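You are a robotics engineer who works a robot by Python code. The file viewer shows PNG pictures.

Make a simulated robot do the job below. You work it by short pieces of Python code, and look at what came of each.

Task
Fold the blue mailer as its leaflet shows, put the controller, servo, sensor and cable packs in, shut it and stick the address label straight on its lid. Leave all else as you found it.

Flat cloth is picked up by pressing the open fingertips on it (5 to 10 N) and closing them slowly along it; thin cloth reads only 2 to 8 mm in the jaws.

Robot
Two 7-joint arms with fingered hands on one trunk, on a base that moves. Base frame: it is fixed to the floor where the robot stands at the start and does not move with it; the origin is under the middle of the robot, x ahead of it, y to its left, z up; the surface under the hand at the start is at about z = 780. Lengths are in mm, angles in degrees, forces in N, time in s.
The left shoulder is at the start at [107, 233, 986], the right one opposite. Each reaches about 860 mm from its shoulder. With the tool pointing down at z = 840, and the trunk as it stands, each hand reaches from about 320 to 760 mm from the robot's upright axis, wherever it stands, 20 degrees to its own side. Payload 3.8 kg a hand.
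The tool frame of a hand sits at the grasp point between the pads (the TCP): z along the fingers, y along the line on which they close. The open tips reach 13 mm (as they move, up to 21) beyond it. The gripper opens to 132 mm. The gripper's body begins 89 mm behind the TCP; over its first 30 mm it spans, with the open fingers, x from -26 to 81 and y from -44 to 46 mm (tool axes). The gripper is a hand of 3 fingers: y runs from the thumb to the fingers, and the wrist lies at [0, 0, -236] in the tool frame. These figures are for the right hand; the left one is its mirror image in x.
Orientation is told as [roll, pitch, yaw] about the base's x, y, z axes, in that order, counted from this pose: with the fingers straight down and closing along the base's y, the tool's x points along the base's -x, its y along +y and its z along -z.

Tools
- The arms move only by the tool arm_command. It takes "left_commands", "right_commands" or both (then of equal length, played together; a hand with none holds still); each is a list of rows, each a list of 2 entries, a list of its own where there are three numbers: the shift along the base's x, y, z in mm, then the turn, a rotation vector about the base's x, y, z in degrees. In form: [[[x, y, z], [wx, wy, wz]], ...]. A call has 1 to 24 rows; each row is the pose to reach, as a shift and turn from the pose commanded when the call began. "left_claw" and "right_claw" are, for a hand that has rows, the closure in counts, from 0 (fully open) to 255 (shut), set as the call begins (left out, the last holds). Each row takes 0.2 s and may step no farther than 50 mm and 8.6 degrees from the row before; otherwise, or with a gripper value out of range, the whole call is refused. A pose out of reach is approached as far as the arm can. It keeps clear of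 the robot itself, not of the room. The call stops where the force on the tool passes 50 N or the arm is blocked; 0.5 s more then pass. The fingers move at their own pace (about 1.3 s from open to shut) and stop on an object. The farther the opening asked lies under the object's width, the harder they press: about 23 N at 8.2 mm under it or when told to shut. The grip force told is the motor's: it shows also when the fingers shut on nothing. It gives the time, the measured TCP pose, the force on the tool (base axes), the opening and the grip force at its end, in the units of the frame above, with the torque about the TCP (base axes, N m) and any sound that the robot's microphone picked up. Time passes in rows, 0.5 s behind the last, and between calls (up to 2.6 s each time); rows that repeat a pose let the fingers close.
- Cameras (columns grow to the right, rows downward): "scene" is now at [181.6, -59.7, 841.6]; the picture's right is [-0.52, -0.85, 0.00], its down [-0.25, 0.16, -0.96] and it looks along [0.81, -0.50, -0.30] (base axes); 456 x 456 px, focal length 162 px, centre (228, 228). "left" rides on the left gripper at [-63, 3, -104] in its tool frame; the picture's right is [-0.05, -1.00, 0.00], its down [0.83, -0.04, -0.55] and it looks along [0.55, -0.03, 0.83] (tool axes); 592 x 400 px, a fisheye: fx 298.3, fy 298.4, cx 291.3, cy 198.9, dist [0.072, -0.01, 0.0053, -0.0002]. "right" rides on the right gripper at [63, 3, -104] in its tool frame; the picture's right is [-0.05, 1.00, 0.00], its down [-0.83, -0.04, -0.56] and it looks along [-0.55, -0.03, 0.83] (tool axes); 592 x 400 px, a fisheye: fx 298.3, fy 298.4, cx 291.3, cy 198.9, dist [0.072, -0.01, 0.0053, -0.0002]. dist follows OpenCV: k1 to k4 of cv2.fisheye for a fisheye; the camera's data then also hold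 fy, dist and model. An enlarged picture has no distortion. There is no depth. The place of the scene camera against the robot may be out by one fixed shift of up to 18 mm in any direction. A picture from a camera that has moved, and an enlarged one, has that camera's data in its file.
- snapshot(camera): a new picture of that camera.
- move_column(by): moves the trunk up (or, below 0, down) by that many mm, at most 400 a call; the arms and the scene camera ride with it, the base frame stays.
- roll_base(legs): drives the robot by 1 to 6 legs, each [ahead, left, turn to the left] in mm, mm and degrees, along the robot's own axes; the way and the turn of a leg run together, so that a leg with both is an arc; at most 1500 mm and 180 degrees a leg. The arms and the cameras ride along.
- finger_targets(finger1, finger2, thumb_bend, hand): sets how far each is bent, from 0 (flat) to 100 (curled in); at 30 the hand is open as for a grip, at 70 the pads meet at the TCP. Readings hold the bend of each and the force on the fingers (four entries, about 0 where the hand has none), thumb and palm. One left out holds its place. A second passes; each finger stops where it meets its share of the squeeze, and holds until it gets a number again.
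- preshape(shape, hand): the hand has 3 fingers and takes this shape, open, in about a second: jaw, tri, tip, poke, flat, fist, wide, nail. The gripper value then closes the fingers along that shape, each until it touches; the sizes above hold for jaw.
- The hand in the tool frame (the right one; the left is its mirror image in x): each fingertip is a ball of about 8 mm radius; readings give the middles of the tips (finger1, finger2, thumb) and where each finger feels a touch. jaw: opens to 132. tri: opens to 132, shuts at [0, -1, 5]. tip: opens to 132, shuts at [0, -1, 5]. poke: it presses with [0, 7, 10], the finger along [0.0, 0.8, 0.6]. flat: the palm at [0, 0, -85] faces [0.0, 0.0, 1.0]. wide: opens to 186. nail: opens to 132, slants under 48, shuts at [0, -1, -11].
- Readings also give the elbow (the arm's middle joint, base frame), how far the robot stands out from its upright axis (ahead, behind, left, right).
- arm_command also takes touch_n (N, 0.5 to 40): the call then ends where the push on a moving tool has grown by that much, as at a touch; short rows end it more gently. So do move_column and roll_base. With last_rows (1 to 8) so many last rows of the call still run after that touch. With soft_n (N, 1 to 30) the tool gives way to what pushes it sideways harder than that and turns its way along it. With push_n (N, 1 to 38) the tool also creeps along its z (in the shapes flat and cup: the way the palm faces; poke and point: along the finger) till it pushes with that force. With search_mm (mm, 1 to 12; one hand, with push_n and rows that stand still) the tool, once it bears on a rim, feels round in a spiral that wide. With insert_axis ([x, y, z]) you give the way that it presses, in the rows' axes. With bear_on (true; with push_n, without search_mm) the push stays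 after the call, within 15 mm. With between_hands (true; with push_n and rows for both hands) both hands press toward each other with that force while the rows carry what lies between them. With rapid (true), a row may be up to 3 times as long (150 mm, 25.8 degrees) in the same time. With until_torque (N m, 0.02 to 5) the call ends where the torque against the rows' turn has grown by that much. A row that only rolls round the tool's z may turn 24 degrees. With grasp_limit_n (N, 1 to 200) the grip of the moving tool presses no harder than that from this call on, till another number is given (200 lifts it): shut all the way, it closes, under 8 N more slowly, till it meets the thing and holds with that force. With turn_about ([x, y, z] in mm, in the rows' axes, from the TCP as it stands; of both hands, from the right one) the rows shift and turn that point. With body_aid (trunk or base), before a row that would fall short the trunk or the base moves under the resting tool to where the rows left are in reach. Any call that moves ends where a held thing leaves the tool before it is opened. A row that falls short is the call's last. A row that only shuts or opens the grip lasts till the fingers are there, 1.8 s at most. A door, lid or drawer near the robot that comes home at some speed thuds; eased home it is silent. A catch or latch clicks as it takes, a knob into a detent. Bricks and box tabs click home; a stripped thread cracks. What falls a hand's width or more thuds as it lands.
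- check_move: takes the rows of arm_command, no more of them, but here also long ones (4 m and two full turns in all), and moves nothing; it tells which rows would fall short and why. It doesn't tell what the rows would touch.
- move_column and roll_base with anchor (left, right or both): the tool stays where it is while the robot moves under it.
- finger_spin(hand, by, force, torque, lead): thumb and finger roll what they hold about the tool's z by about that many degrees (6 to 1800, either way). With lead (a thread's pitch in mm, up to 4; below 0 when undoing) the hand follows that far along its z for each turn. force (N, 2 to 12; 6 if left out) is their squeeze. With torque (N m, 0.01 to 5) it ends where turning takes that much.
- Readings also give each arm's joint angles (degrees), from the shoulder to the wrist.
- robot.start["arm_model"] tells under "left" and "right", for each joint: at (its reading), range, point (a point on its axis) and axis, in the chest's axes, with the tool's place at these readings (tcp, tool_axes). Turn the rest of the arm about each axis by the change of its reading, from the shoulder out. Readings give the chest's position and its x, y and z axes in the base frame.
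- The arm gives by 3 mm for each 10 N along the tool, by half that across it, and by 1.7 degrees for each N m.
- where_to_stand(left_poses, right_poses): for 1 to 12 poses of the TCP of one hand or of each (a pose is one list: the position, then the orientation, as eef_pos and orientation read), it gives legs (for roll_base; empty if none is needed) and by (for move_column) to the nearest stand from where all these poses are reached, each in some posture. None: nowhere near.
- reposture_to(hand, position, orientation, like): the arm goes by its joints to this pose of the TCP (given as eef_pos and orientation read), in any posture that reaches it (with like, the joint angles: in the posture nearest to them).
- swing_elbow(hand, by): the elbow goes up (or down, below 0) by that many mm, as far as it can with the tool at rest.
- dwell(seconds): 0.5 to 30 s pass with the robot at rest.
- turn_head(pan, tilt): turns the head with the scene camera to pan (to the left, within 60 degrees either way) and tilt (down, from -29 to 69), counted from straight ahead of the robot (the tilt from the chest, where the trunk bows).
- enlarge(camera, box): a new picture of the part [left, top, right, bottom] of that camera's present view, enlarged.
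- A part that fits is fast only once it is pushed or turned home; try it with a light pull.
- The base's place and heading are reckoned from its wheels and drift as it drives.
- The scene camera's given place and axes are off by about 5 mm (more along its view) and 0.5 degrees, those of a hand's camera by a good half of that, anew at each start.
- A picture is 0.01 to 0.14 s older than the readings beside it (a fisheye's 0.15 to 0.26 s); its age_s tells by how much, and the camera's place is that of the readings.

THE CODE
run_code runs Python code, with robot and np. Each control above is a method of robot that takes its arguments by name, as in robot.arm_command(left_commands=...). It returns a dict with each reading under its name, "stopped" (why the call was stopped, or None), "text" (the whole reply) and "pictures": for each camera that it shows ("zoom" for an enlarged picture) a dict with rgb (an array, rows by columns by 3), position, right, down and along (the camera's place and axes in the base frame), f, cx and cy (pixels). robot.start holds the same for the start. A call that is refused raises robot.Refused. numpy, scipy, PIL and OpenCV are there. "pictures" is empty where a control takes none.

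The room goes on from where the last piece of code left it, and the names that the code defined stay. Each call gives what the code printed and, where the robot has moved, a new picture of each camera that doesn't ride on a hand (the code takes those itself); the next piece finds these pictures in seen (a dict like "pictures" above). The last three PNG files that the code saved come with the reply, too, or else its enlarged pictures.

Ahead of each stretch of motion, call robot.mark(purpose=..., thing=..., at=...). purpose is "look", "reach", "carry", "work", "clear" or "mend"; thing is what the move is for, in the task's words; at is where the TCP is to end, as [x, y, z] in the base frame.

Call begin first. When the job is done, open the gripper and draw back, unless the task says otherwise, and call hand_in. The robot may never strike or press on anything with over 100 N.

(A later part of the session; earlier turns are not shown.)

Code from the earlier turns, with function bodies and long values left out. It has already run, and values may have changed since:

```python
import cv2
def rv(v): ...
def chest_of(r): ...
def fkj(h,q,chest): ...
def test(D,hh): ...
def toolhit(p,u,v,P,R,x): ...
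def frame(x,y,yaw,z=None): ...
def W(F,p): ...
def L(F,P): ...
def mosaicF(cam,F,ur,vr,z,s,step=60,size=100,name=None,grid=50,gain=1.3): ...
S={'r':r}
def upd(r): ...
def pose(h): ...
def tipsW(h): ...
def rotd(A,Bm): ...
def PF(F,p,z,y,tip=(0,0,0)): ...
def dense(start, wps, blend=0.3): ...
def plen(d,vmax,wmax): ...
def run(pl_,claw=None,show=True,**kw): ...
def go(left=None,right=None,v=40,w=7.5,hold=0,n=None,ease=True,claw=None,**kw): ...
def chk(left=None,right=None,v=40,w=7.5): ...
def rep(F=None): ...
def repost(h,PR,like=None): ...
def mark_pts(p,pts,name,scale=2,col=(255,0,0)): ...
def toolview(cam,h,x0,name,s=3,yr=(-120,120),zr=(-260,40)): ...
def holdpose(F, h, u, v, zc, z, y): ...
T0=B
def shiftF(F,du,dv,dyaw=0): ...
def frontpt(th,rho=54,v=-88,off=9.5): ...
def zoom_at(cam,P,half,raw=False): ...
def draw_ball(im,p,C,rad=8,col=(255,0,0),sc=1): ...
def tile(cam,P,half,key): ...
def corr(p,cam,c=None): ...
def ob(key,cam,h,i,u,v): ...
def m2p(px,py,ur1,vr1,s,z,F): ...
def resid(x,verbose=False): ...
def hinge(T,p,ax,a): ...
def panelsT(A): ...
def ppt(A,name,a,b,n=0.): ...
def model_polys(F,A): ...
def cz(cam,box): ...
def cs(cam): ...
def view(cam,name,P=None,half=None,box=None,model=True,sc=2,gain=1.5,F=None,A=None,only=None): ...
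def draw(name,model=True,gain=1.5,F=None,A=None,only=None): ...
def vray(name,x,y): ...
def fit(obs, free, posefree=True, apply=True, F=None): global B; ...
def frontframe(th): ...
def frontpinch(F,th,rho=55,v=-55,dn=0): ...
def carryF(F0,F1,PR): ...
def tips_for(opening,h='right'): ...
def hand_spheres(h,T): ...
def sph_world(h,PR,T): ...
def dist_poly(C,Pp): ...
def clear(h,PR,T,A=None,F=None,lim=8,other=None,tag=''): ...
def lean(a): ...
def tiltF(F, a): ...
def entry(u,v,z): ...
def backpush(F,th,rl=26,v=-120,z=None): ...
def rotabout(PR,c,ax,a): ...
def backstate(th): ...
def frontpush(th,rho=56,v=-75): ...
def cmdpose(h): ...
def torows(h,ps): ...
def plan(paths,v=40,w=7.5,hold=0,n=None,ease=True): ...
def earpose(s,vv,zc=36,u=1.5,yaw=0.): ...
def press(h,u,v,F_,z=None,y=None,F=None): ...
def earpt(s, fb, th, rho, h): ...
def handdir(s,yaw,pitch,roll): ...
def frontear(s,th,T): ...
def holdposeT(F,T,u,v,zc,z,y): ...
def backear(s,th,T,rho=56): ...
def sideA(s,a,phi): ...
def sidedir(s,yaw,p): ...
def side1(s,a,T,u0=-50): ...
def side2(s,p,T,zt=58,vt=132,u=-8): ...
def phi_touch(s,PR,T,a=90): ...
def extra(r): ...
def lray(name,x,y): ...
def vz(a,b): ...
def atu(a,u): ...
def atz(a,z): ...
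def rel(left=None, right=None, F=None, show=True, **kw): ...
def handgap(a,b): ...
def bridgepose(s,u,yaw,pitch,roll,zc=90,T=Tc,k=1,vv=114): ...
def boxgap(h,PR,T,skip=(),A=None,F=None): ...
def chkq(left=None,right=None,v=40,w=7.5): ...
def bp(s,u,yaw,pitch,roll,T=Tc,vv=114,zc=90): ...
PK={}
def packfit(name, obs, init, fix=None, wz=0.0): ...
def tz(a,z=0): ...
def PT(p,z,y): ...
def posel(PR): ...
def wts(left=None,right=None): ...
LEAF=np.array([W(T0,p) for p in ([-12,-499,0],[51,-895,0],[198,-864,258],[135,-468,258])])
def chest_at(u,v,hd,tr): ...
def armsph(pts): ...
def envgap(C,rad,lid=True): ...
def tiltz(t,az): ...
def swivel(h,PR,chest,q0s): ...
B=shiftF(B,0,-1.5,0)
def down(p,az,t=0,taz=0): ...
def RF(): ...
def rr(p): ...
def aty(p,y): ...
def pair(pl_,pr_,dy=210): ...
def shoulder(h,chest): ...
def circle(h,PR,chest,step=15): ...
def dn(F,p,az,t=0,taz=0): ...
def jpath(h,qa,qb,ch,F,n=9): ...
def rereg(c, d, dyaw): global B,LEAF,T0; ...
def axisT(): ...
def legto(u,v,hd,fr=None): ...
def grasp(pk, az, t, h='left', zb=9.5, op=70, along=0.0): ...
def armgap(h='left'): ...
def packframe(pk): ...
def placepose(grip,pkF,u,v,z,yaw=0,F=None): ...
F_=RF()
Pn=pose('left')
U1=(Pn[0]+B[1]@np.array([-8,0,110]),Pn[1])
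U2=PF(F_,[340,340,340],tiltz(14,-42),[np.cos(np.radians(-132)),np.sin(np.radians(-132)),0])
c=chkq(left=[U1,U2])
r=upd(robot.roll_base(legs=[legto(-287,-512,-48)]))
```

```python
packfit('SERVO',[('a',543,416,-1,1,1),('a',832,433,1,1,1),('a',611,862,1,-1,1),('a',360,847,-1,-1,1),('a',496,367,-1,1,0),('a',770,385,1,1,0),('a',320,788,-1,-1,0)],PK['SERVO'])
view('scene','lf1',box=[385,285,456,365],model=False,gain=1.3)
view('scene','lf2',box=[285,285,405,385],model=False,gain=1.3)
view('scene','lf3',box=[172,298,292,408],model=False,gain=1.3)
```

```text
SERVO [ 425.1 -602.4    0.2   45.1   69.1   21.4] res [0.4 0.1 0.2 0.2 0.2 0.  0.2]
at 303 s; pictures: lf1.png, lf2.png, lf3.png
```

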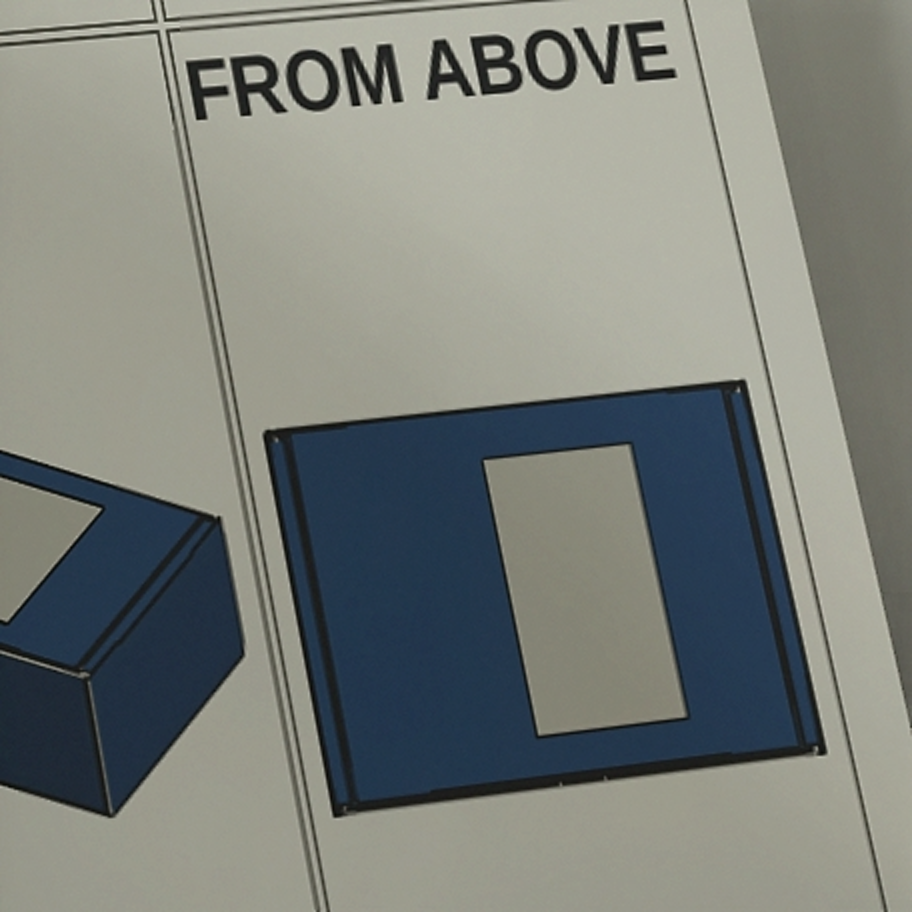

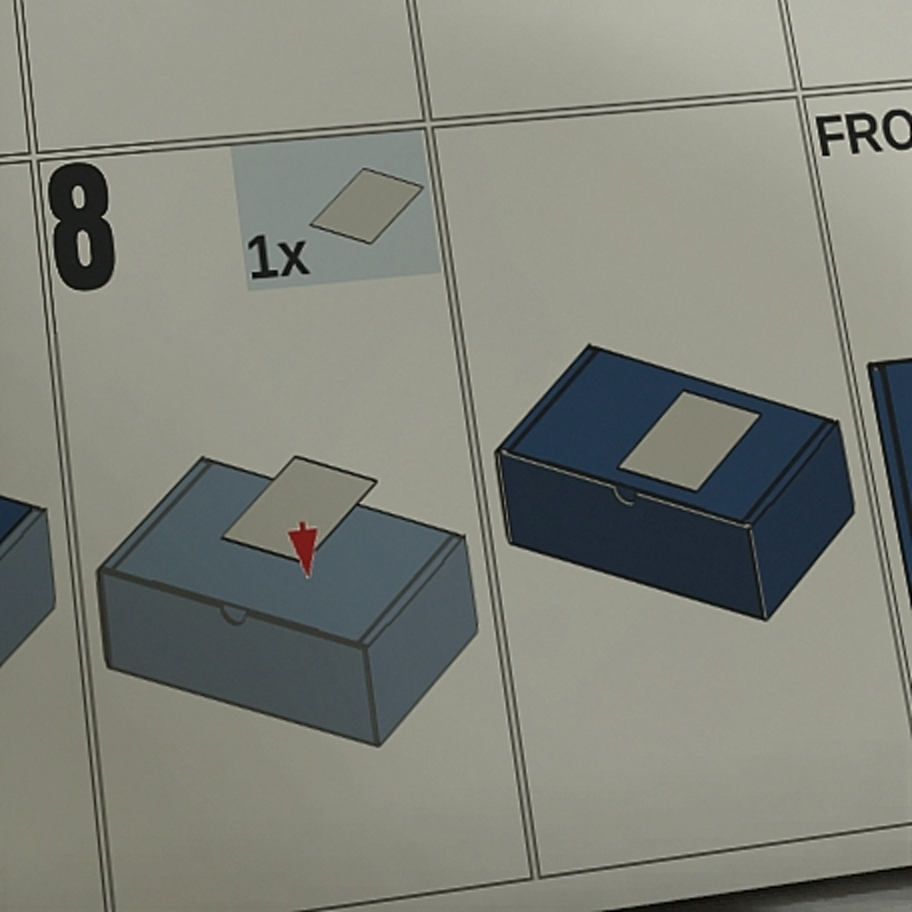

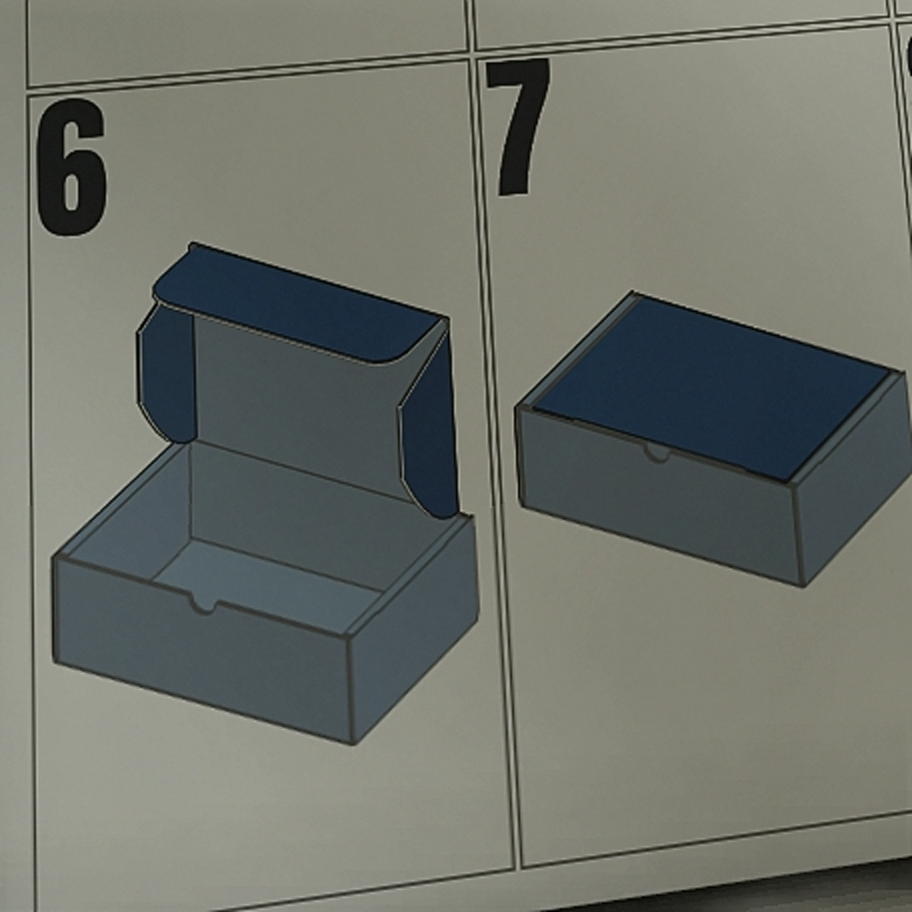

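```python
Hh=cv2.getPerspectiveTransform(np.float32([[265,431],[745,380],[826,753],[334,817]]),np.float32([[78.8,122.8],[78.8,-122.8],[-78.8,-122.8],[-78.8,122.8]]))
q=cv2.perspectiveTransform(np.float32([[[483,460],[632,443],[689,717],[538,738]]]),Hh)[0]; print(q.round(1),q.mean(0))
pk=PK['SERVO']; G=grasp(pk,pk[2]-90,12,along=-5,op=44,zb=13)
G1=(G[0]+T0[1]@np.array([-90,40,280]),G[1]); G2=(G[0]+T0[1]@np.array([-3,12,70]),G[1])
print(circle('left',G,chest_of(S['r']))); c=chkq(left=[G1,G2,G]); print(c[:200])
if 'every row' in c:
    r=go(left=[G1,G2],claw={'left':120},show=False); rep(T0); armgap()
    view('left','a',model=False,gain=1.2)
```

```text
[[ 57.1  18.1]
 [ 57.4 -58.3]
 [-57.4 -58.4]
 [-58.1  17.8]] [ -0.3 -20.2]
(600, [80, 84, 84, 84, 84, 84, 83, 76, 67, 56, 44, 27, 9, -9, -27])
13 rows; every row is in reach
t 305.1 stopped: None
 left tcp [ 422.7 -592.6   99. ] z [-0.04, -0.21, -0.98] y [-1.0, -0.0, 0.04] F [ 0.9 -0.1  0.1] open 70.6 ff [0.0, 0.1, 0.1, 0.0, 0.0, 0.0]
      tips [[379.0, -582.4, 93.5], [378.8, -605.4, 97.7], [465.7, -593.1, 93.7]] q [74, 71, -83, 59, 113, -66, -134]
 right tcp [-505.7 -747.1 -240.6] z [0.07, 0.14, -0.99] y [-0.87, 0.5, 0.01] F [-0.3  1.  -0.4] open 29.8 ff [0.1, 0.0, 0.1, 0.1, 0.1, 0.0]
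      tips [[-530.7, -746.1, -247.0], [-519.7, -724.7, -243.6], [-484.7, -757.2, -244.3]] q [-35, 28, -12, 103, -150, 59, -15]
elbow [ 222. -346.  411.] swivel 71 gap (88, 'bwall') trunk [-484.0, -2.0]
at 305 s; pictures: scene, a.png
```

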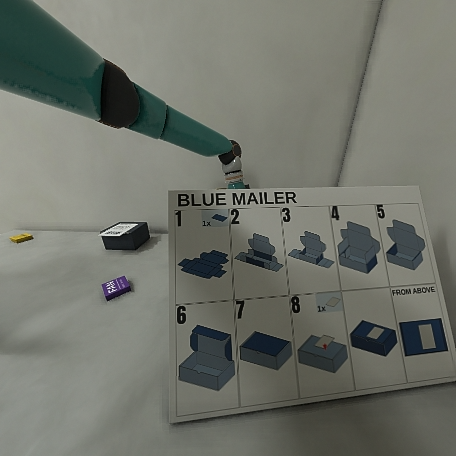

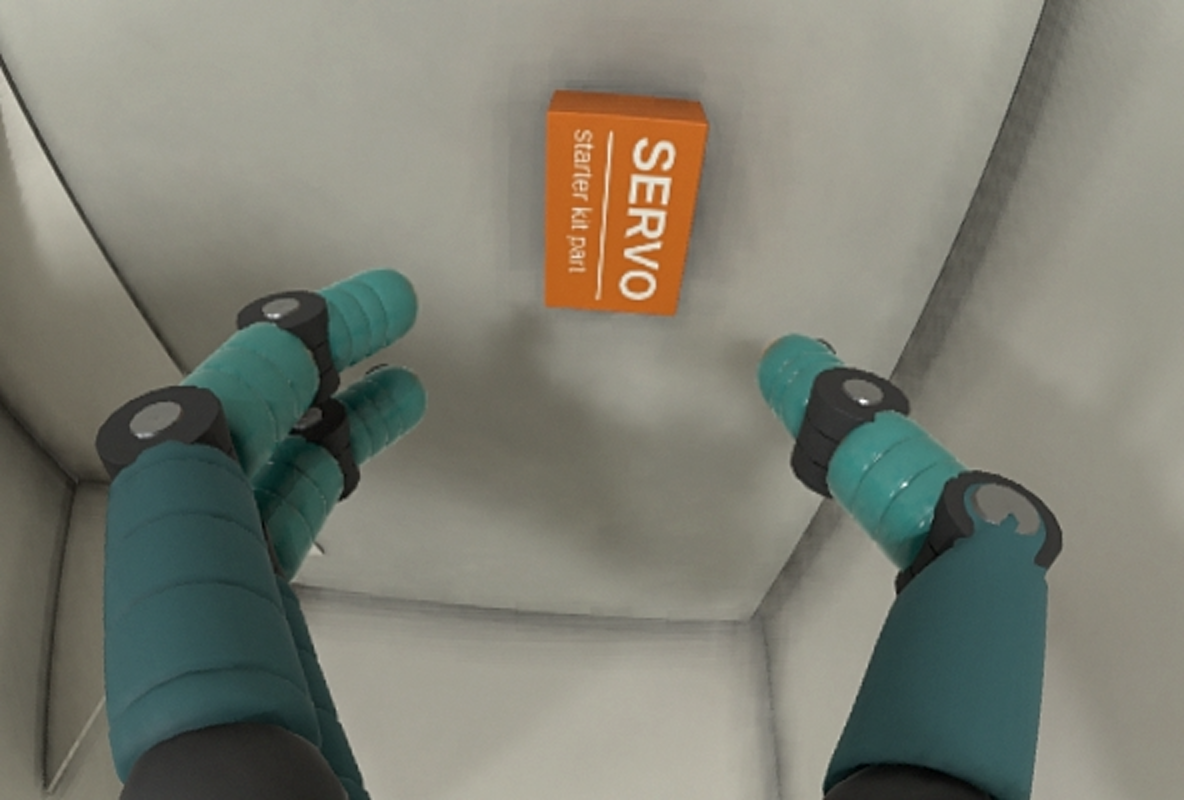

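```python
packfit('SERVO',[('a',547,111,-1,1,1),('a',709,123,1,1,1),('a',676,316,1,-1,1),('a',545,305,-1,-1,1),('a',554,90,-1,1,0),('a',702,101,1,1,0)],PK['SERVO'],fix=[0,0,0,0.1,0.1,0.3])
pk=PK['SERVO']; G=grasp(pk,pk[2]-90,12,along=-5,op=44,zb=12.5)
r=go(left=[G],v=28,show=False); rep(T0); armgap()
tp=L(T0,tipsW('left'))
if tp[:,2].min()<17 and abs(L(T0,pose('left')[0])[0]-pk[0])<6 and not r['stopped']:
    robot.mark(purpose='carry',thing='servo pack',at=W(B,[25,45,20]).round(0).tolist())
    r=rel(left=[([0,0,0],[0,0,0])]*3,F=T0,left_claw=215,grasp_limit_n=15,show=False); rep(T0)
    GRIP=pose('left'); HELD=(GRIP,packframe([pk[0],pk[1],pk[2]-90]))
view('left','a',model=False,gain=1.2)
```

```text
SERVO [ 427.1 -601.     0.2   44.9   67.9   20.6] res [0.1 0.3 0.3 0.3 0.1 0.2]
t 306.3 stopped: None
 left tcp [ 428. -602.   17.] z [-0.04, -0.2, -0.98] y [-1.0, -0.0, 0.05] F [-0.  -0.9 -0.5] open 70.2 ff [0.0, 0.0, 0.0, 0.0, 0.1, 0.0]
      tips [[384.3, -591.7, 11.8], [384.0, -614.7, 15.8], [471.0, -602.5, 11.5]] q [68, 60, -84, 44, 115, -61, -142]
 right tcp [-505.5 -747.1 -240.6] z [0.07, 0.14, -0.99] y [-0.87, 0.5, 0.01] F [-0.  -0.7 -0.6] open 29.8 ff [0.0, 0.0, 0.0, 0.0, 0.0, 0.0]
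      tips [[-530.5, -746.1, -247.0], [-519.5, -724.7, -243.6], [-484.5, -757.2, -244.3]] q [-35, 28, -12, 103, -150, 59, -15]
elbow [ 217. -386.  358.] swivel 69 gap (81, 'bwall') trunk [-484.0, -2.0]
t 307.9 stopped: None
 left tcp [ 428.2 -601.9   17. ] z [-0.04, -0.2, -0.98] y [-1.0, -0.0, 0.05] F [ 0.7 -0.7 -0.1] open 41.4 ff [6.7, 7.2, 0.1, 0.0, 13.8, 0.0]
      tips [[399.5, -590.9, 10.8], [399.0, -615.1, 16.1], [457.3, -602.2, 11.6]] q [68, 60, -84, 45, 115, -61, -142]
 right tcp [-505.6 -747.1 -240.6] z [0.07, 0.14, -0.99] y [-0.87, 0.5, 0.01] F [0.1 0.1 0.4] open 29.8 ff [0.0, 0.1, 0.0, 0.1, 0.0, 0.0]
      tips [[-530.6, -746.1, -247.0], [-519.6, -724.7, -243.6], [-484.6, -757.2, -244.3]] q [-35, 28, -12, 103, -150, 59, -15]
at 308 s; pictures: scene, a.png
```

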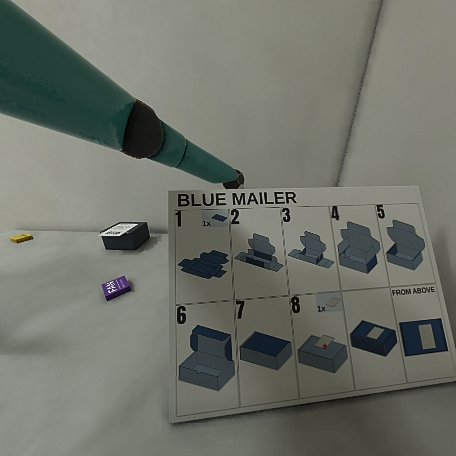

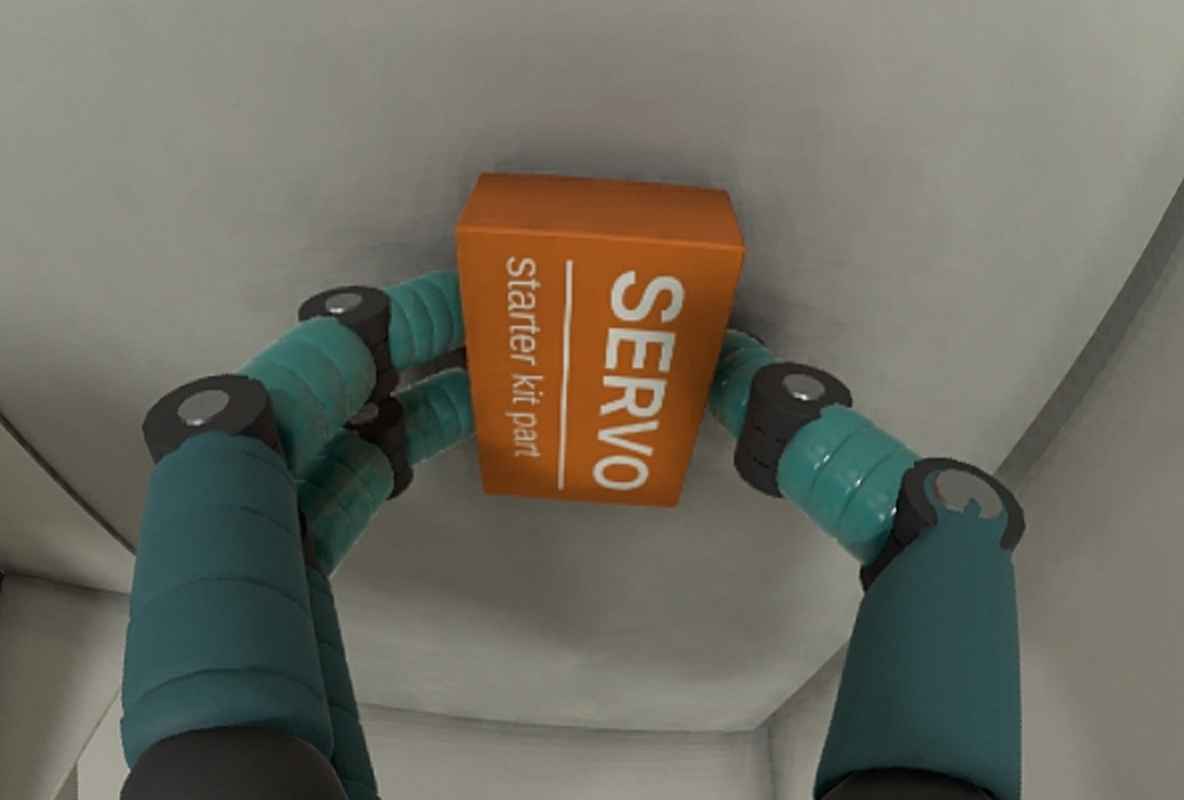

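```python
F_=RF(); C1=(G[0]+T0[1]@np.array([-8,10,90]),G[1]); C2=(G[0]+T0[1]@np.array([-90,10,300]),rv([0,0,25])@G[1]); C3=(W(F_,[420,240,352]),rv([0,0,50])@G[1])
c=chkq(left=[C1,C2,C3]); print(c[:200]); print([envgap(*sph_world('left',p,tips_for(45,'left'))[1:]) for p in plan({'left':[C1,C2,C3]})['left']])
if 'every row' in c:
    r=go(left=[C1,C2,C3],show=False); rep(T0); armgap()
    if not r['stopped'] and r['left_finger_force']>8:
        r=upd(robot.roll_base(legs=[legto(-440,80,-12)])); print(r['stopped'],r['t'],axisT()); rep(T0)
        r=upd(robot.turn_head(pan=0,tilt=30))
        view('scene','c',P=[0,0,60],half=170,model=True,gain=1.5)
        view('left','a',model=True,gain=1.2)
```

```text
14 rows; every row is in reach
[(70, 'bwall'), (73, 'bwall'), (78, 'bwall'), (93, 'bwall'), (108, 'bwall'), (123, 'bwall'), (139, 'bwall'), (143, 'leaf'), (140, 'leaf'), (112, 'leaf'), (89, 'leaf'), (75, 'leaf'), (77, 'leaf'), (83, 'leaf')]
t 311.3 stopped: None
 left tcp [ 175.6 -649.7  350.5] z [0.12, -0.17, -0.98] y [-0.64, -0.76, 0.05] F [ 0.3  0.2 -0.5] open 41.3 ff [6.6, 7.2, 0.0, 0.0, 13.8, 0.1]
      tips [[148.6, -664.4, 344.6], [166.6, -680.4, 349.9], [194.6, -627.8, 344.8]] q [110, 83, -80, 116, 106, -86, -26]
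 right tcp [-505.8 -746.9 -240.6] z [0.07, 0.14, -0.99] y [-0.87, 0.5, 0.01] F [-0.1  0.1  0.4] open 29.8 ff [0.1, 0.0, 0.0, 0.0, 0.0, 0.1]
      tips [[-530.8, -746.0, -247.0], [-519.7, -724.6, -243.6], [-484.8, -757.0, -244.3]] q [-35, 28, -12, 103, -150, 59, -15]
elbow [ 192. -315.  549.] swivel 81 gap (219, 'leaf') trunk [-484.0, -2.0]
None 315.9 [-440.8   81.   -12.3]
t 315.9 stopped: None
 left tcp [ 22.2 230.9 350. ] z [0.19, -0.07, -0.98] y [-0.09, -0.99, 0.06] F [-0.5  0.2 -0.8] open 41.3 ff [6.7, 7.2, 0.0, 0.0, 13.9, 0.0]
      tips [[8.4, 203.4, 344.1], [32.4, 200.5, 349.4], [25.4, 259.7, 344.3]] q [110, 83, -80, 116, 106, -86, -26]
 right tcp [-481.  -237.5 -241.6] z [-0.02, 0.16, -0.99] y [-1.0, -0.08, 0.01] F [-0.4  0.3  0.5] open 29.8 ff [0.0, 0.1, 0.0, 0.0, 0.0, 0.0]
      tips [[-502.1, -251.0, -247.9], [-505.2, -227.0, -244.6], [-458.0, -233.9, -245.3]] q [-35, 28, -12, 103, -150, 59, -15]
at 317 s; pictures: scene, c.png, a.png
```

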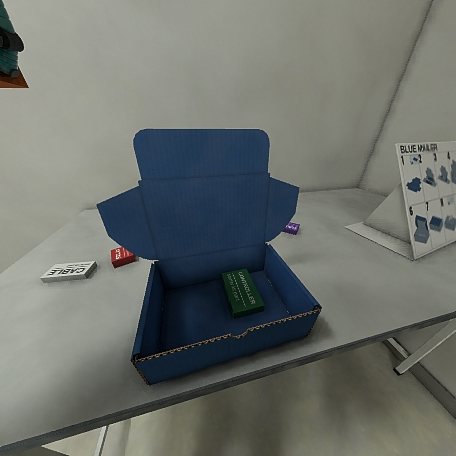

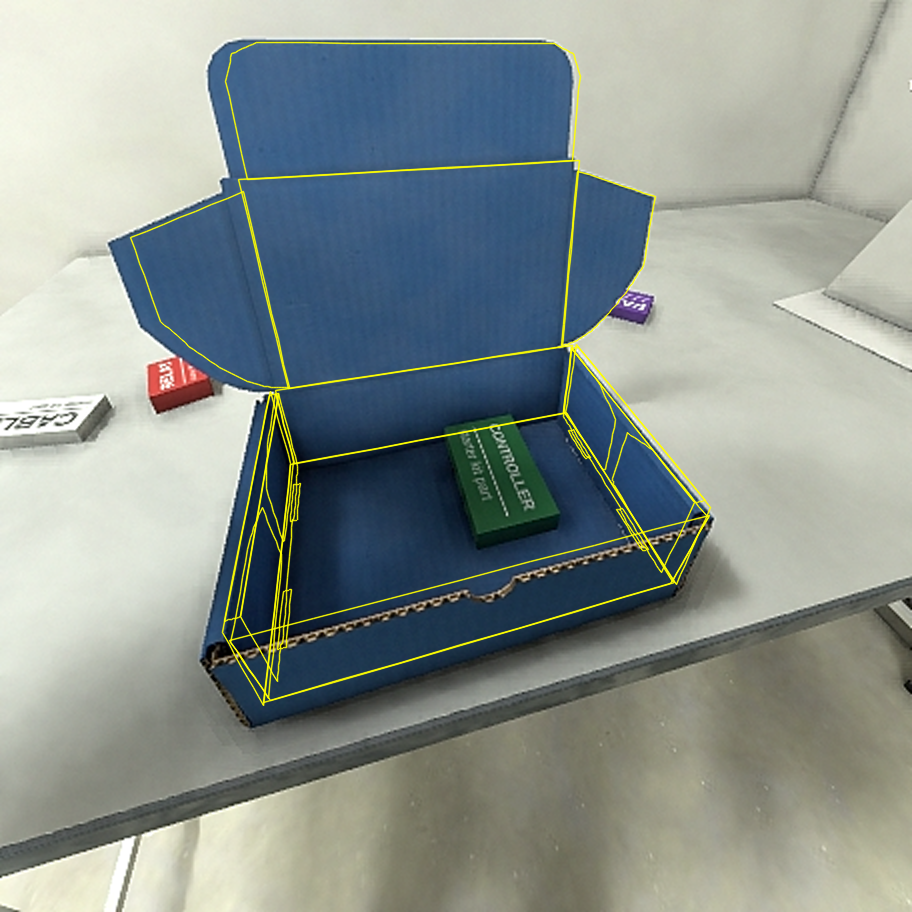

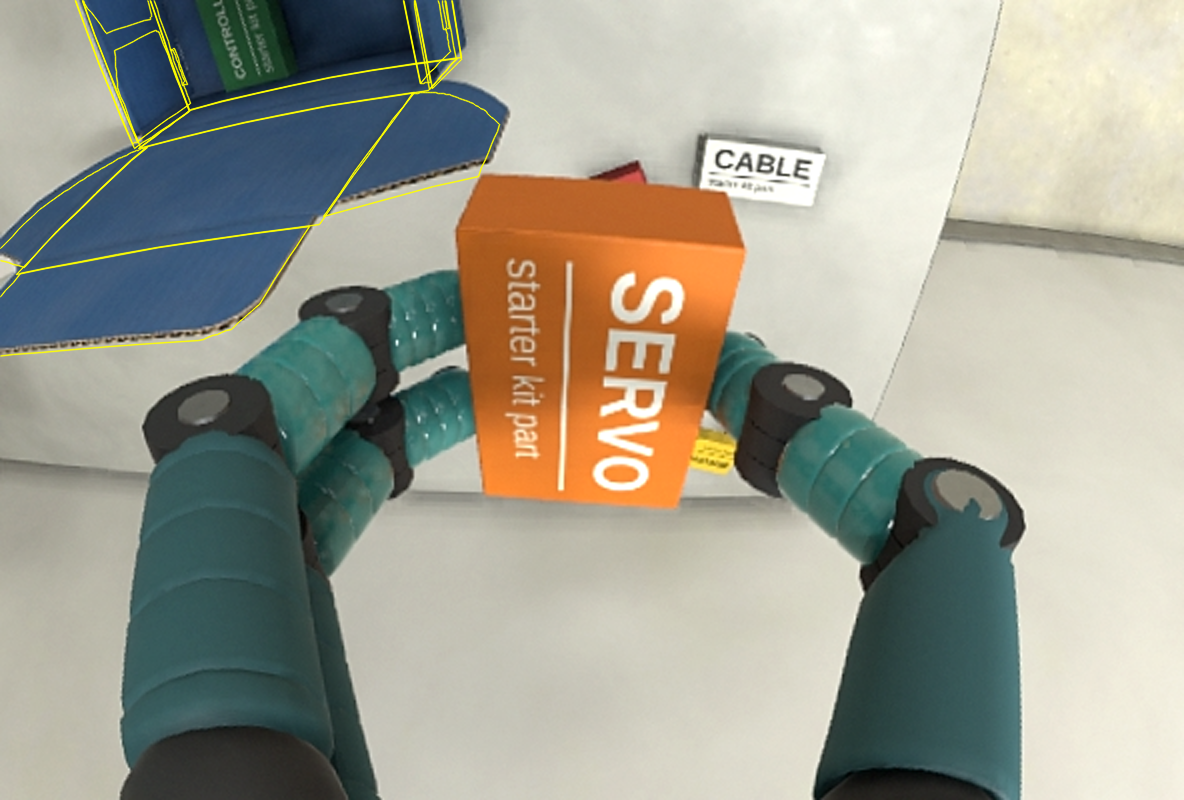

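```python
fit([('c',213,665,'front',-151.5,118),('c',706,522,'front',-151.5,-118),('c',250,725,'sL',-78.3,121),('c',678,595,'sR',-78.3,-121),('c',108,243,'dL',272,174),('c',655,198,'dR',272,-174),('c',221,180,'lid',301,109),('c',574,159,'lid',301,-109),('a',510,112,'dL',217,174),('a',493,160,'dL',272,174)],['front','lid'])
def T0fromB(u=-38.5,v=9,yaw=1.0):
    global T0,LEAF
    R=rv([0,0,-yaw])@B[1]; T0=(B[0]-R@np.array([u,v,0.]),R); LEAF=np.array([W(T0,p) for p in ([-12,-499,0],[58,-915,0],[208,-892,258],[137,-468,258])])
T0fromB(); print(axisT(),'edge',tz(('c',2,846)),tz(('c',905,578)))
print('controller top',[atz(('c',*p),19.5).round(0) for p in ((445,427),(513,416),(559,513),(476,530))])
PL=placepose(*HELD,30,46,4); P2=placepose(*HELD,26,44,50); P1=placepose(*HELD,10,45,150); P0=placepose(*HELD,5,120,320)
clear('left',PL,tips_for(56,'left'),lim=15); Th=np.array(S['r']['left_fingertips'])
pl=plan({'left':[P0,P1,P2,PL]}); print([boxgap('left',p,Th)[0] for p in pl['left']]); print(chkq(left=[P0,P1,P2,PL]))
print(circle('left',PL,chest_of(S['r'])),circle('left',P1,chest_of(S['r'])))
```

```text
shift [-5.9  5.7  0.4] {'front': np.float64(86.9), 'lid': np.float64(-2.3)} res [1.4 1.4 0.3 2.3 1.8 2.5 2.  2.  1.4 1.7]
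box in table frame [-44.8   2.3] 2.2
[-433.    95.8  -13.5] edge [-134.7  224.     0. ] [-139.7 -263.     0. ]
controller top [array([ 75., -12.,  20.]), array([ 73., -71.,  20.]), array([-21., -69.,  20.]), array([-19., -12.,  20.])]
 left {'thJ2-iL': -2, 'thJ2-eBL': 1, 'thtip-base': 4, 'thJ2-sL': 4, 'f1tip-base': 4, 'thJ2-bL': 4, 'thm-iL': 5, 'thp-iL': 5, 'thp-bL': 5}
[92.6, 74.8, 71.5, 75.4, 66.1, 62.4, 58.8, 54.7, 49.1, 40.2, 20.2, 1.7, 0.4]
13 rows; every row is in reach
(435, [67, 67, 67, 67, 67, 67, 64, 64, 65, 67, 67, 67, 67, 67, 67]) (394, [127, 127, 127, 127, 127, 127, 127, 127, 122, 114, 108, 106, 110, 117, 123])
at 317 s; pictures: scene
```

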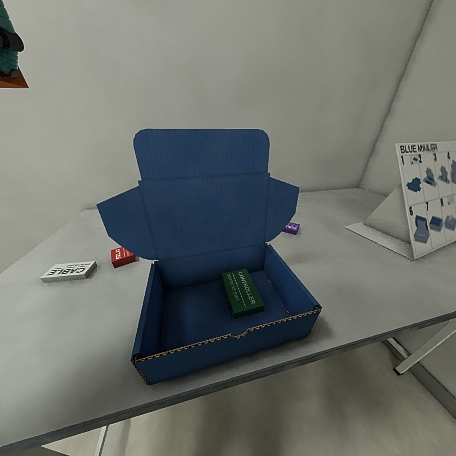

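```python
PL=placepose(*HELD,30,37,4); P2=placepose(*HELD,26,36,50); P1=placepose(*HELD,10,40,150)
r=go(left=[P0,P1,P2],show=False); rep(); armgap()
r=go(left=[PL],v=18)
view('left','a',model=False,gain=1.6)
```

```text
t 321.0 stopped: None
 left tcp [23.4 36.8 75.2] z [0.21, -0.04, -0.98] y [0.0, -1.0, 0.04] F [ 0.3 -0.5 -1.5] open 41.2 ff [6.6, 7.0, 0.1, 0.0, 13.6, 0.0]
      tips [[12.4, 8.2, 68.9], [36.6, 9.1, 73.8], [23.8, 65.9, 69.8]] q [94, 39, -98, 110, 72, -67, 21]
 right tcp [-445.2 -222.9 -241.4] z [-0.02, 0.16, -0.99] y [-1.0, -0.05, 0.01] F [-0.6  0.   0.5] open 29.8 ff [0.0, 0.1, 0.1, 0.0, 0.0, 0.0]
      tips [[-466.8, -235.5, -247.7], [-469.0, -211.5, -244.4], [-422.1, -220.1, -245.1]] q [-35, 28, -12, 103, -150, 59, -15]
elbow [-30. 327. 430.] swivel 71 gap (77, 'lid') trunk [-483.0, -2.0]
t 322.6 stopped: None
 left tcp [31.6 38.  22.1] z [0.2, -0.05, -0.98] y [0.0, -1.0, 0.05] F [-0.3 -0.5 -1. ] open 40.8 ff [7.1, 6.8, 0.0, 0.0, 13.9, 0.0]
      tips [[20.5, 9.3, 16.1], [44.7, 10.3, 20.8], [33.1, 67.8, 17.2]] q [89, 36, -100, 104, 67, -63, 19]
 right tcp [-445.1 -222.9 -241.4] z [-0.02, 0.16, -0.99] y [-1.0, -0.05, 0.01] F [-0.2  0.7 -0.8] open 29.8 ff [0.1, 0.0, 0.0, 0.0, 0.0, 0.0]
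      tips [[-466.7, -235.5, -247.7], [-468.9, -211.5, -244.4], [-422.0, -220.1, -245.1]] q [-35, 28, -12, 103, -150, 59, -15]
at 323 s; pictures: scene, a.png
```

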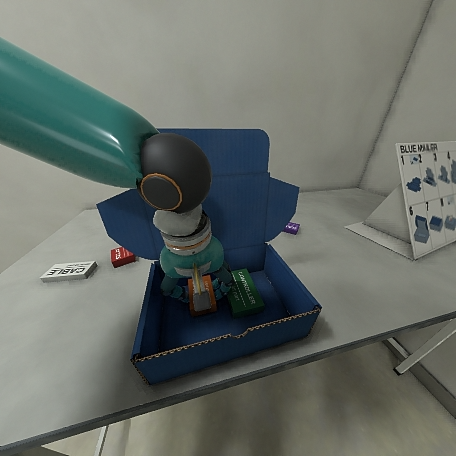

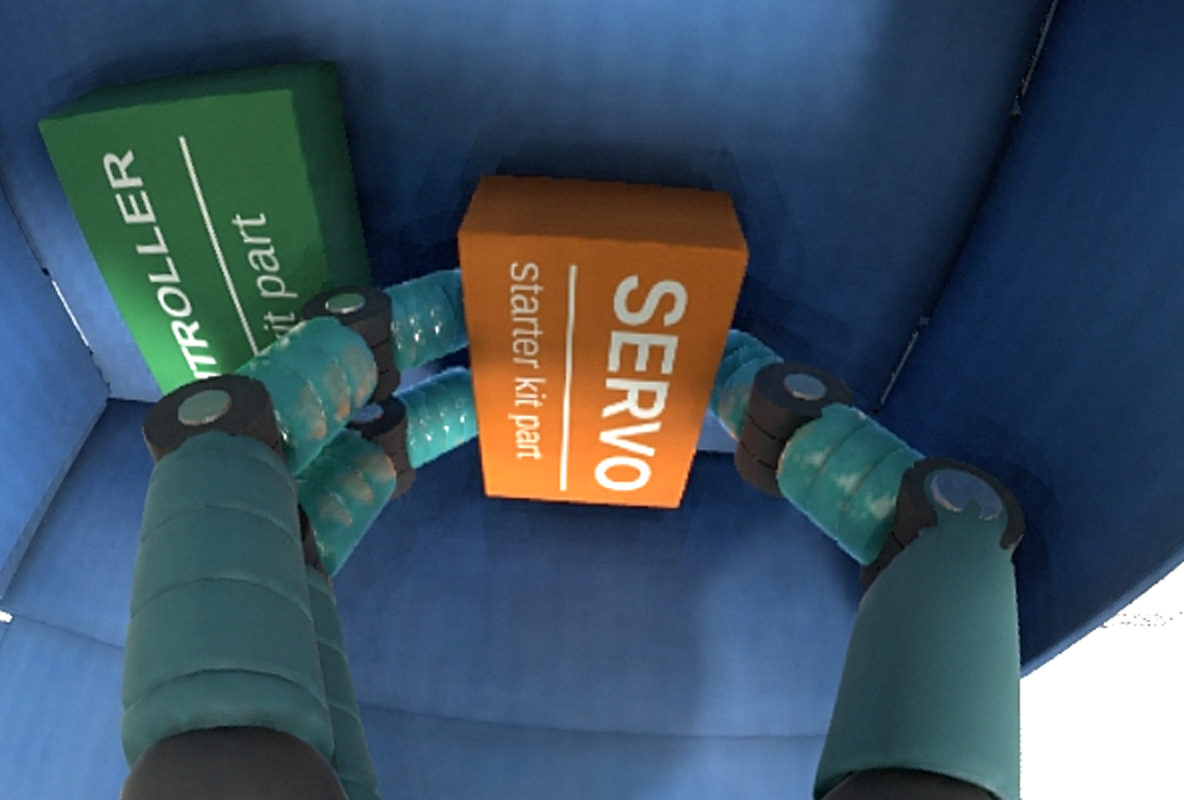

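```python
robot.mark(purpose='clear',thing='servo pack',at=W(B,[0,40,150]).round(0).tolist())
r=rel(left=[([0,-0.5,-2],[0,0,0])]*2,left_claw=150,show=False); print(r['left_opening'],r['stopped'])
Pn=pose('left'); U1=(Pn[0]+B[1]@np.array([-10,-2,105]),Pn[1]); U2=dn(T0,[-60,200,150],-88,12,2); U3=dn(T0,[-40,375,140],-86,13,4)
print([boxgap('left',p,tips_for(55,'left'))[0] for p in plan({'left':[U1,U2,U3]})['left']]); c=chkq(left=[U1,U2,U3]); print(c[:200])
if r['left_opening']>50 and 'every row' in c:
    robot.mark(purpose='reach',thing='sensor pack',at=W(T0,[462,338,16]).round(0).tolist())
    r=go(left=[U1,U2,U3],show=False); rep(T0); armgap()
    view('scene','c',P=[0,0,20],half=110,model=False,gain=1.6)
    if not r['stopped']:
        r=upd(robot.roll_base(legs=[legto(-285,200,-36)])); print(r['stopped'],r['t'],axisT()); rep(T0); armgap()
        view('left','a',model=False,gain=1.1)
        view('left','b',P=L(B,W(T0,[462,338,10])),half=50,model=False,gain=1.1)
```

```text
49.4 None
[7.7, 22.3, 34.7, 39.5, 42.4, 49.9, 52.1, 68.9, 78.2, 89.4, 99, 99, 99]
13 rows; every row is in reach
at 323 s; pictures: scene
```

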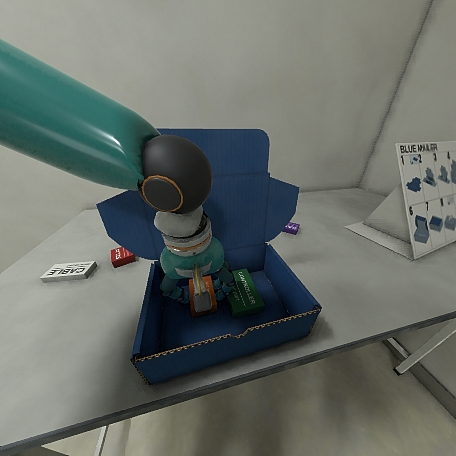

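```python
robot.mark(purpose='reach',thing='sensor pack',at=W(T0,[462,338,16]).round(0).tolist())
r=go(left=[U1,U2,U3],show=False); rep(T0); armgap()
view('scene','c',P=[0,0,20],half=110,model=False,gain=1.6)
if not r['stopped']:
    r=upd(robot.roll_base(legs=[legto(-285,200,-36)])); print(r['stopped'],r['t'],axisT()); rep(T0); armgap()
    view('left','a',model=False,gain=1.1)
    view('left','b',P=L(B,W(T0,[462,338,10])),half=50,model=False,gain=1.1)
```

```text
t 327.1 stopped: None
 left tcp [-42.3 375.2 140. ] z [0.22, 0.01, -0.98] y [0.07, -1.0, 0.0] F [ 0.  -0.5 -1.3] open 54.5 ff [0.0, 0.1, 0.1, 0.1, 0.0, 0.1]
      tips [[-50.7, 341.2, 132.4], [-27.5, 340.9, 137.4], [-43.3, 412.4, 136.4]] q [91, 104, -104, 140, 72, -61, -12]
 right tcp [-479.5 -220.6 -240.3] z [-0.02, 0.16, -0.99] y [-1.0, -0.06, 0.01] F [-0.8 -0.8  0.4] open 29.8 ff [0.0, 0.1, 0.1, 0.1, 0.1, 0.0]
      tips [[-500.9, -233.6, -246.6], [-503.5, -209.7, -243.3], [-456.4, -217.5, -244.0]] q [-35, 28, -12, 103, -150, 59, -15]
elbow [-226.  606.  503.] swivel 66 gap (251, 'lid') trunk [-483.0, -2.0]
None 329.5 [-285.6  195.1  -35. ]
t 329.5 stopped: None
 left tcp [182.  313.2 139.3] z [0.21, -0.07, -0.98] y [-0.3, -0.95, 0.0] F [ 0.1 -0.6 -0.2] open 54.5 ff [0.1, 0.0, 0.0, 0.0, 0.1, 0.0]
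      tips [[161.6, 284.7, 131.7], [183.0, 275.9, 136.7], [194.8, 348.1, 135.7]] q [91, 104, -104, 140, 72, -61, -12]
 right tcp [-446.4  -77.6 -241. ] z [0.04, 0.15, -0.99] y [-0.95, 0.31, 0.01] F [-0.   0.5  0.7] open 29.8 ff [0.0, 0.0, 0.0, 0.0, 0.0, 0.0]
      tips [[-471.1, -81.8, -247.3], [-464.6, -58.6, -244.0], [-423.8, -83.3, -244.7]] q [-35, 28, -12, 103, -150, 59, -15]
elbow [ 97. 596. 502.] swivel 66 gap (200, 'lid') trunk [-482.0, -1.0]
at 329 s; pictures: scene, c.png, a.png, b.png
```

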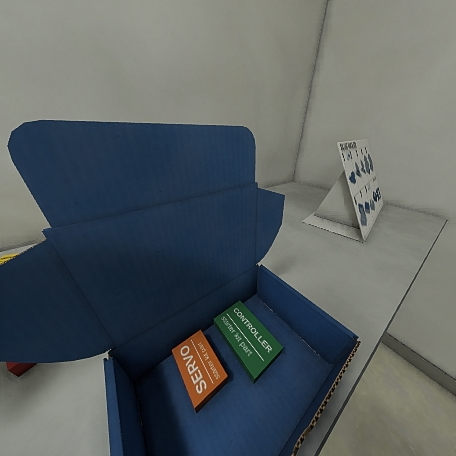

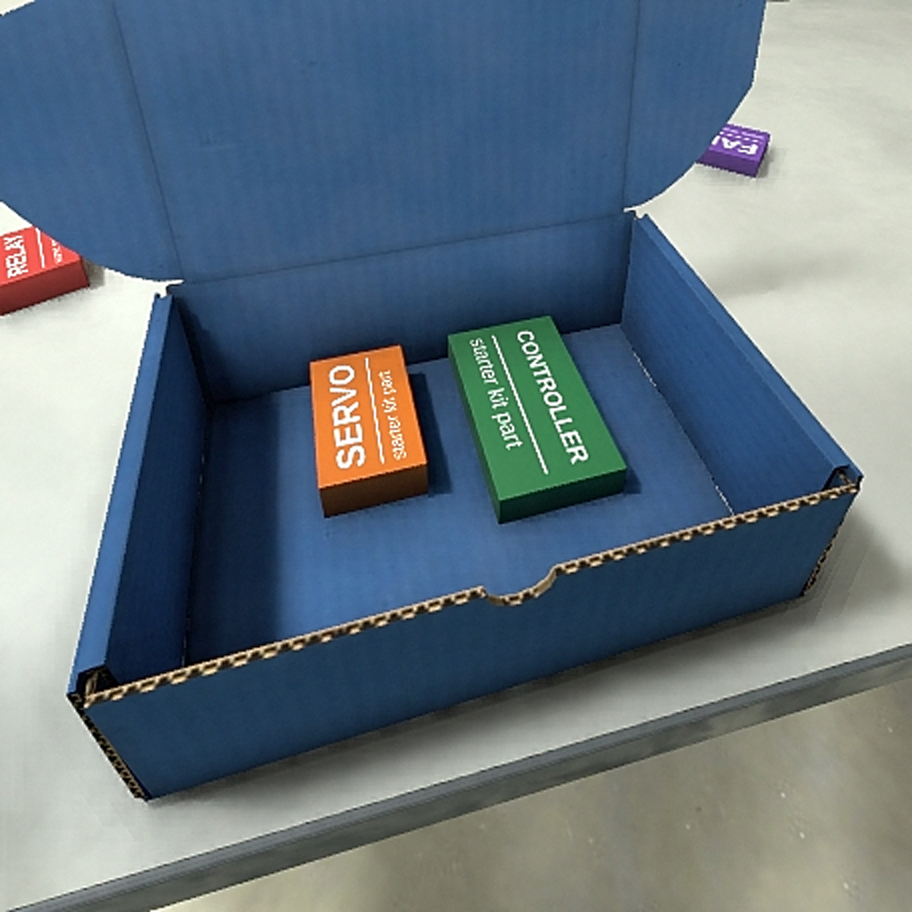

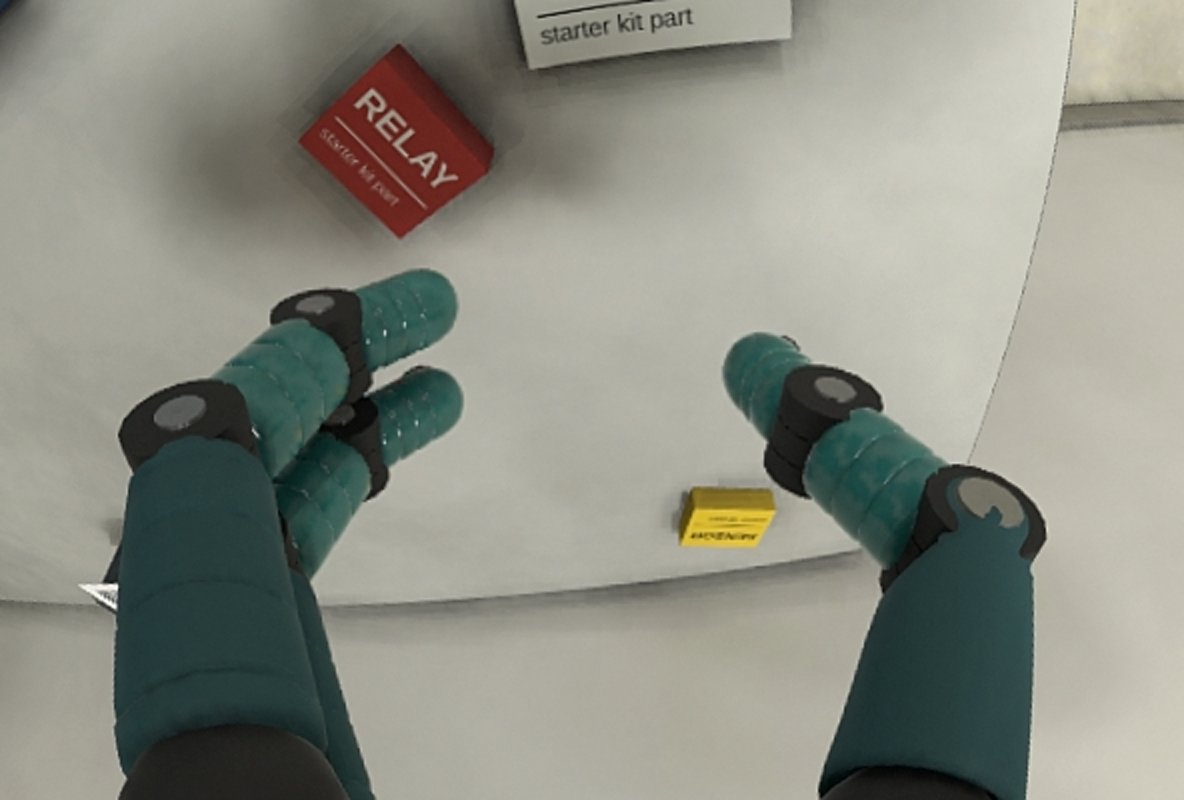

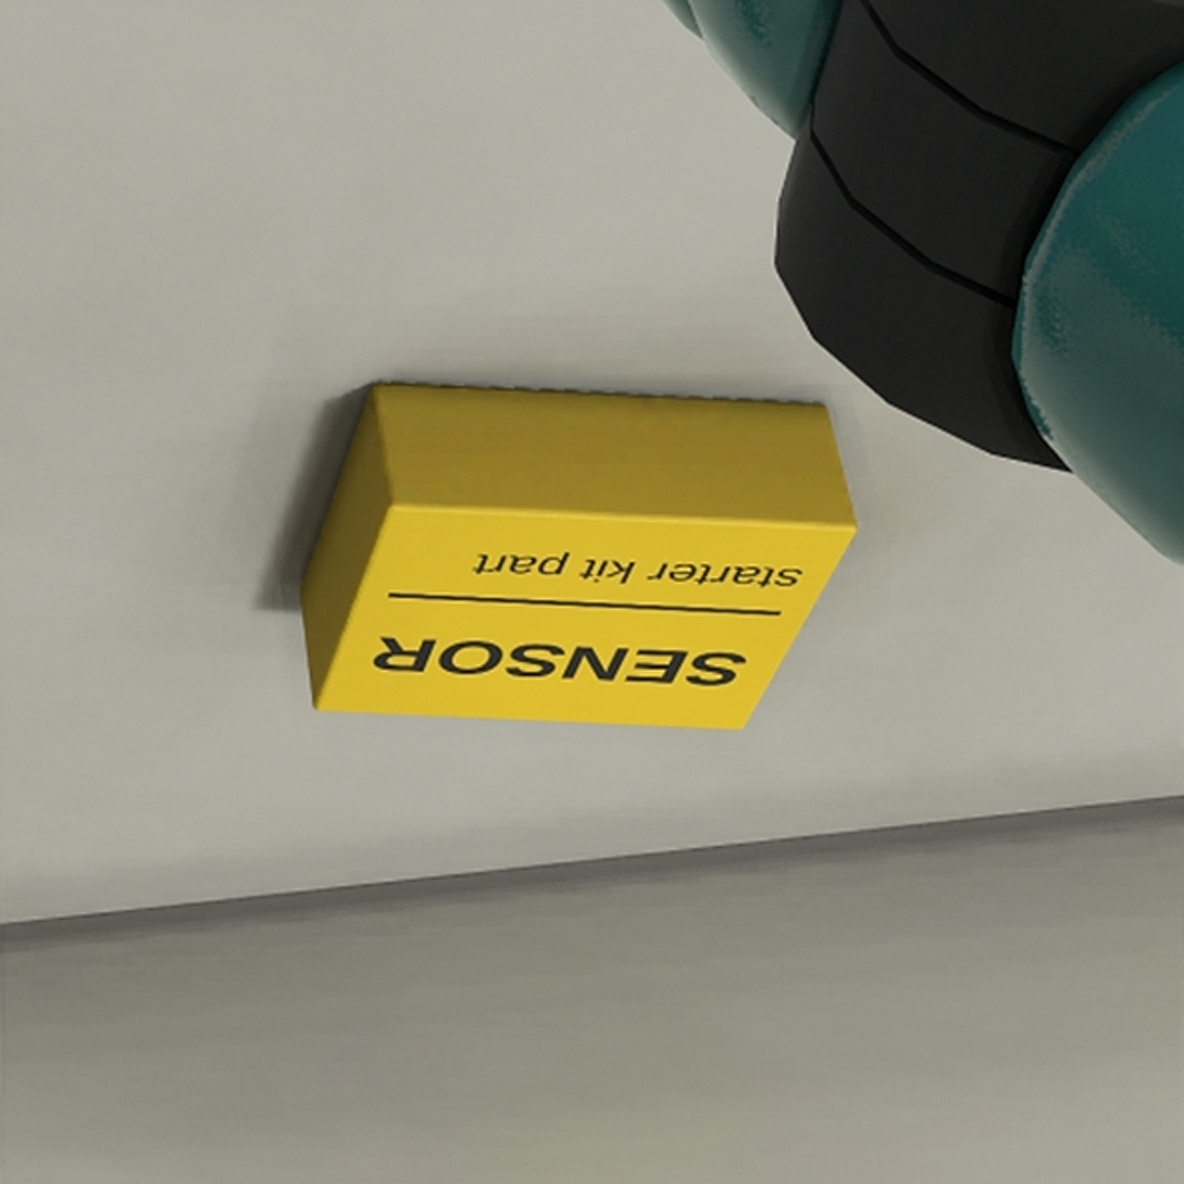

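```python
packfit('SENSOR',[('b',392,503,-1,-1,1),('b',858,528,-1,1,1),('b',743,730,1,1,1),('b',315,709,1,-1,1),('b',372,383,-1,-1,0),('b',826,405,-1,1,0)],PK['SENSOR'])
packfit('RELAY',[('a',390,55,-1,1,1),('a',487,172,1,1,1),('a',400,238,1,-1,1),('a',300,140,-1,-1,1),('a',401,44,-1,1,0),('a',494,152,1,1,0)],PK['RELAY'],fix=[0,0,0,0.05,0.05,0.5])
packfit('CABLE',[('a',530,69,1,-1,1),('a',791,38,1,1,1)],PK['CABLE'],fix=[0,0,0,1,1,1])
pk=PK['RELAY']; G=grasp(pk,pk[2],3,op=46,zb=13); tg=np.r_[pk[0]+10.5,pk[1]-28.8,pk[2]+21.4]; G9=carryF(packframe(pk),packframe(tg),G)
Ga=(G[0]+[0,0,45],G[1])
T=tips_for(66,'left'); print(boxgap('left',G,T),boxgap('left',G9,T),circle('left',G9,chest_of(S['r'])))
print(L(T0,G[0]+T@G[1].T).round(0)); print(chkq(left=[Ga,G,G9]))
```

```text
SENSOR [457.5 334.6 -19.   47.   55.1  17.1] res [0.2 0.1 0.1 0.1 0.2 0. ]
RELAY [165.  240.1  19.5  54.7  47.7  19.3] res [1.2 0.5 0.5 0.3 0.4 0.5]
CABLE [134.2 344.1  -5.6  43.7  89.9  14.8] res [0.3 0.3]
(48.4, np.str_('cam'), 'dL') (62.5, np.str_('cam'), 'dL') (383, [72, 92, 95, 95, 95, 95, 95, 95, 95, 95, 95, 88, 76, 61, 37])
[[173. 199.  13.]
 [196. 207.  14.]
 [157. 281.  13.]]
11 rows; every row is in reach
at 329 s; pictures: scene
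```

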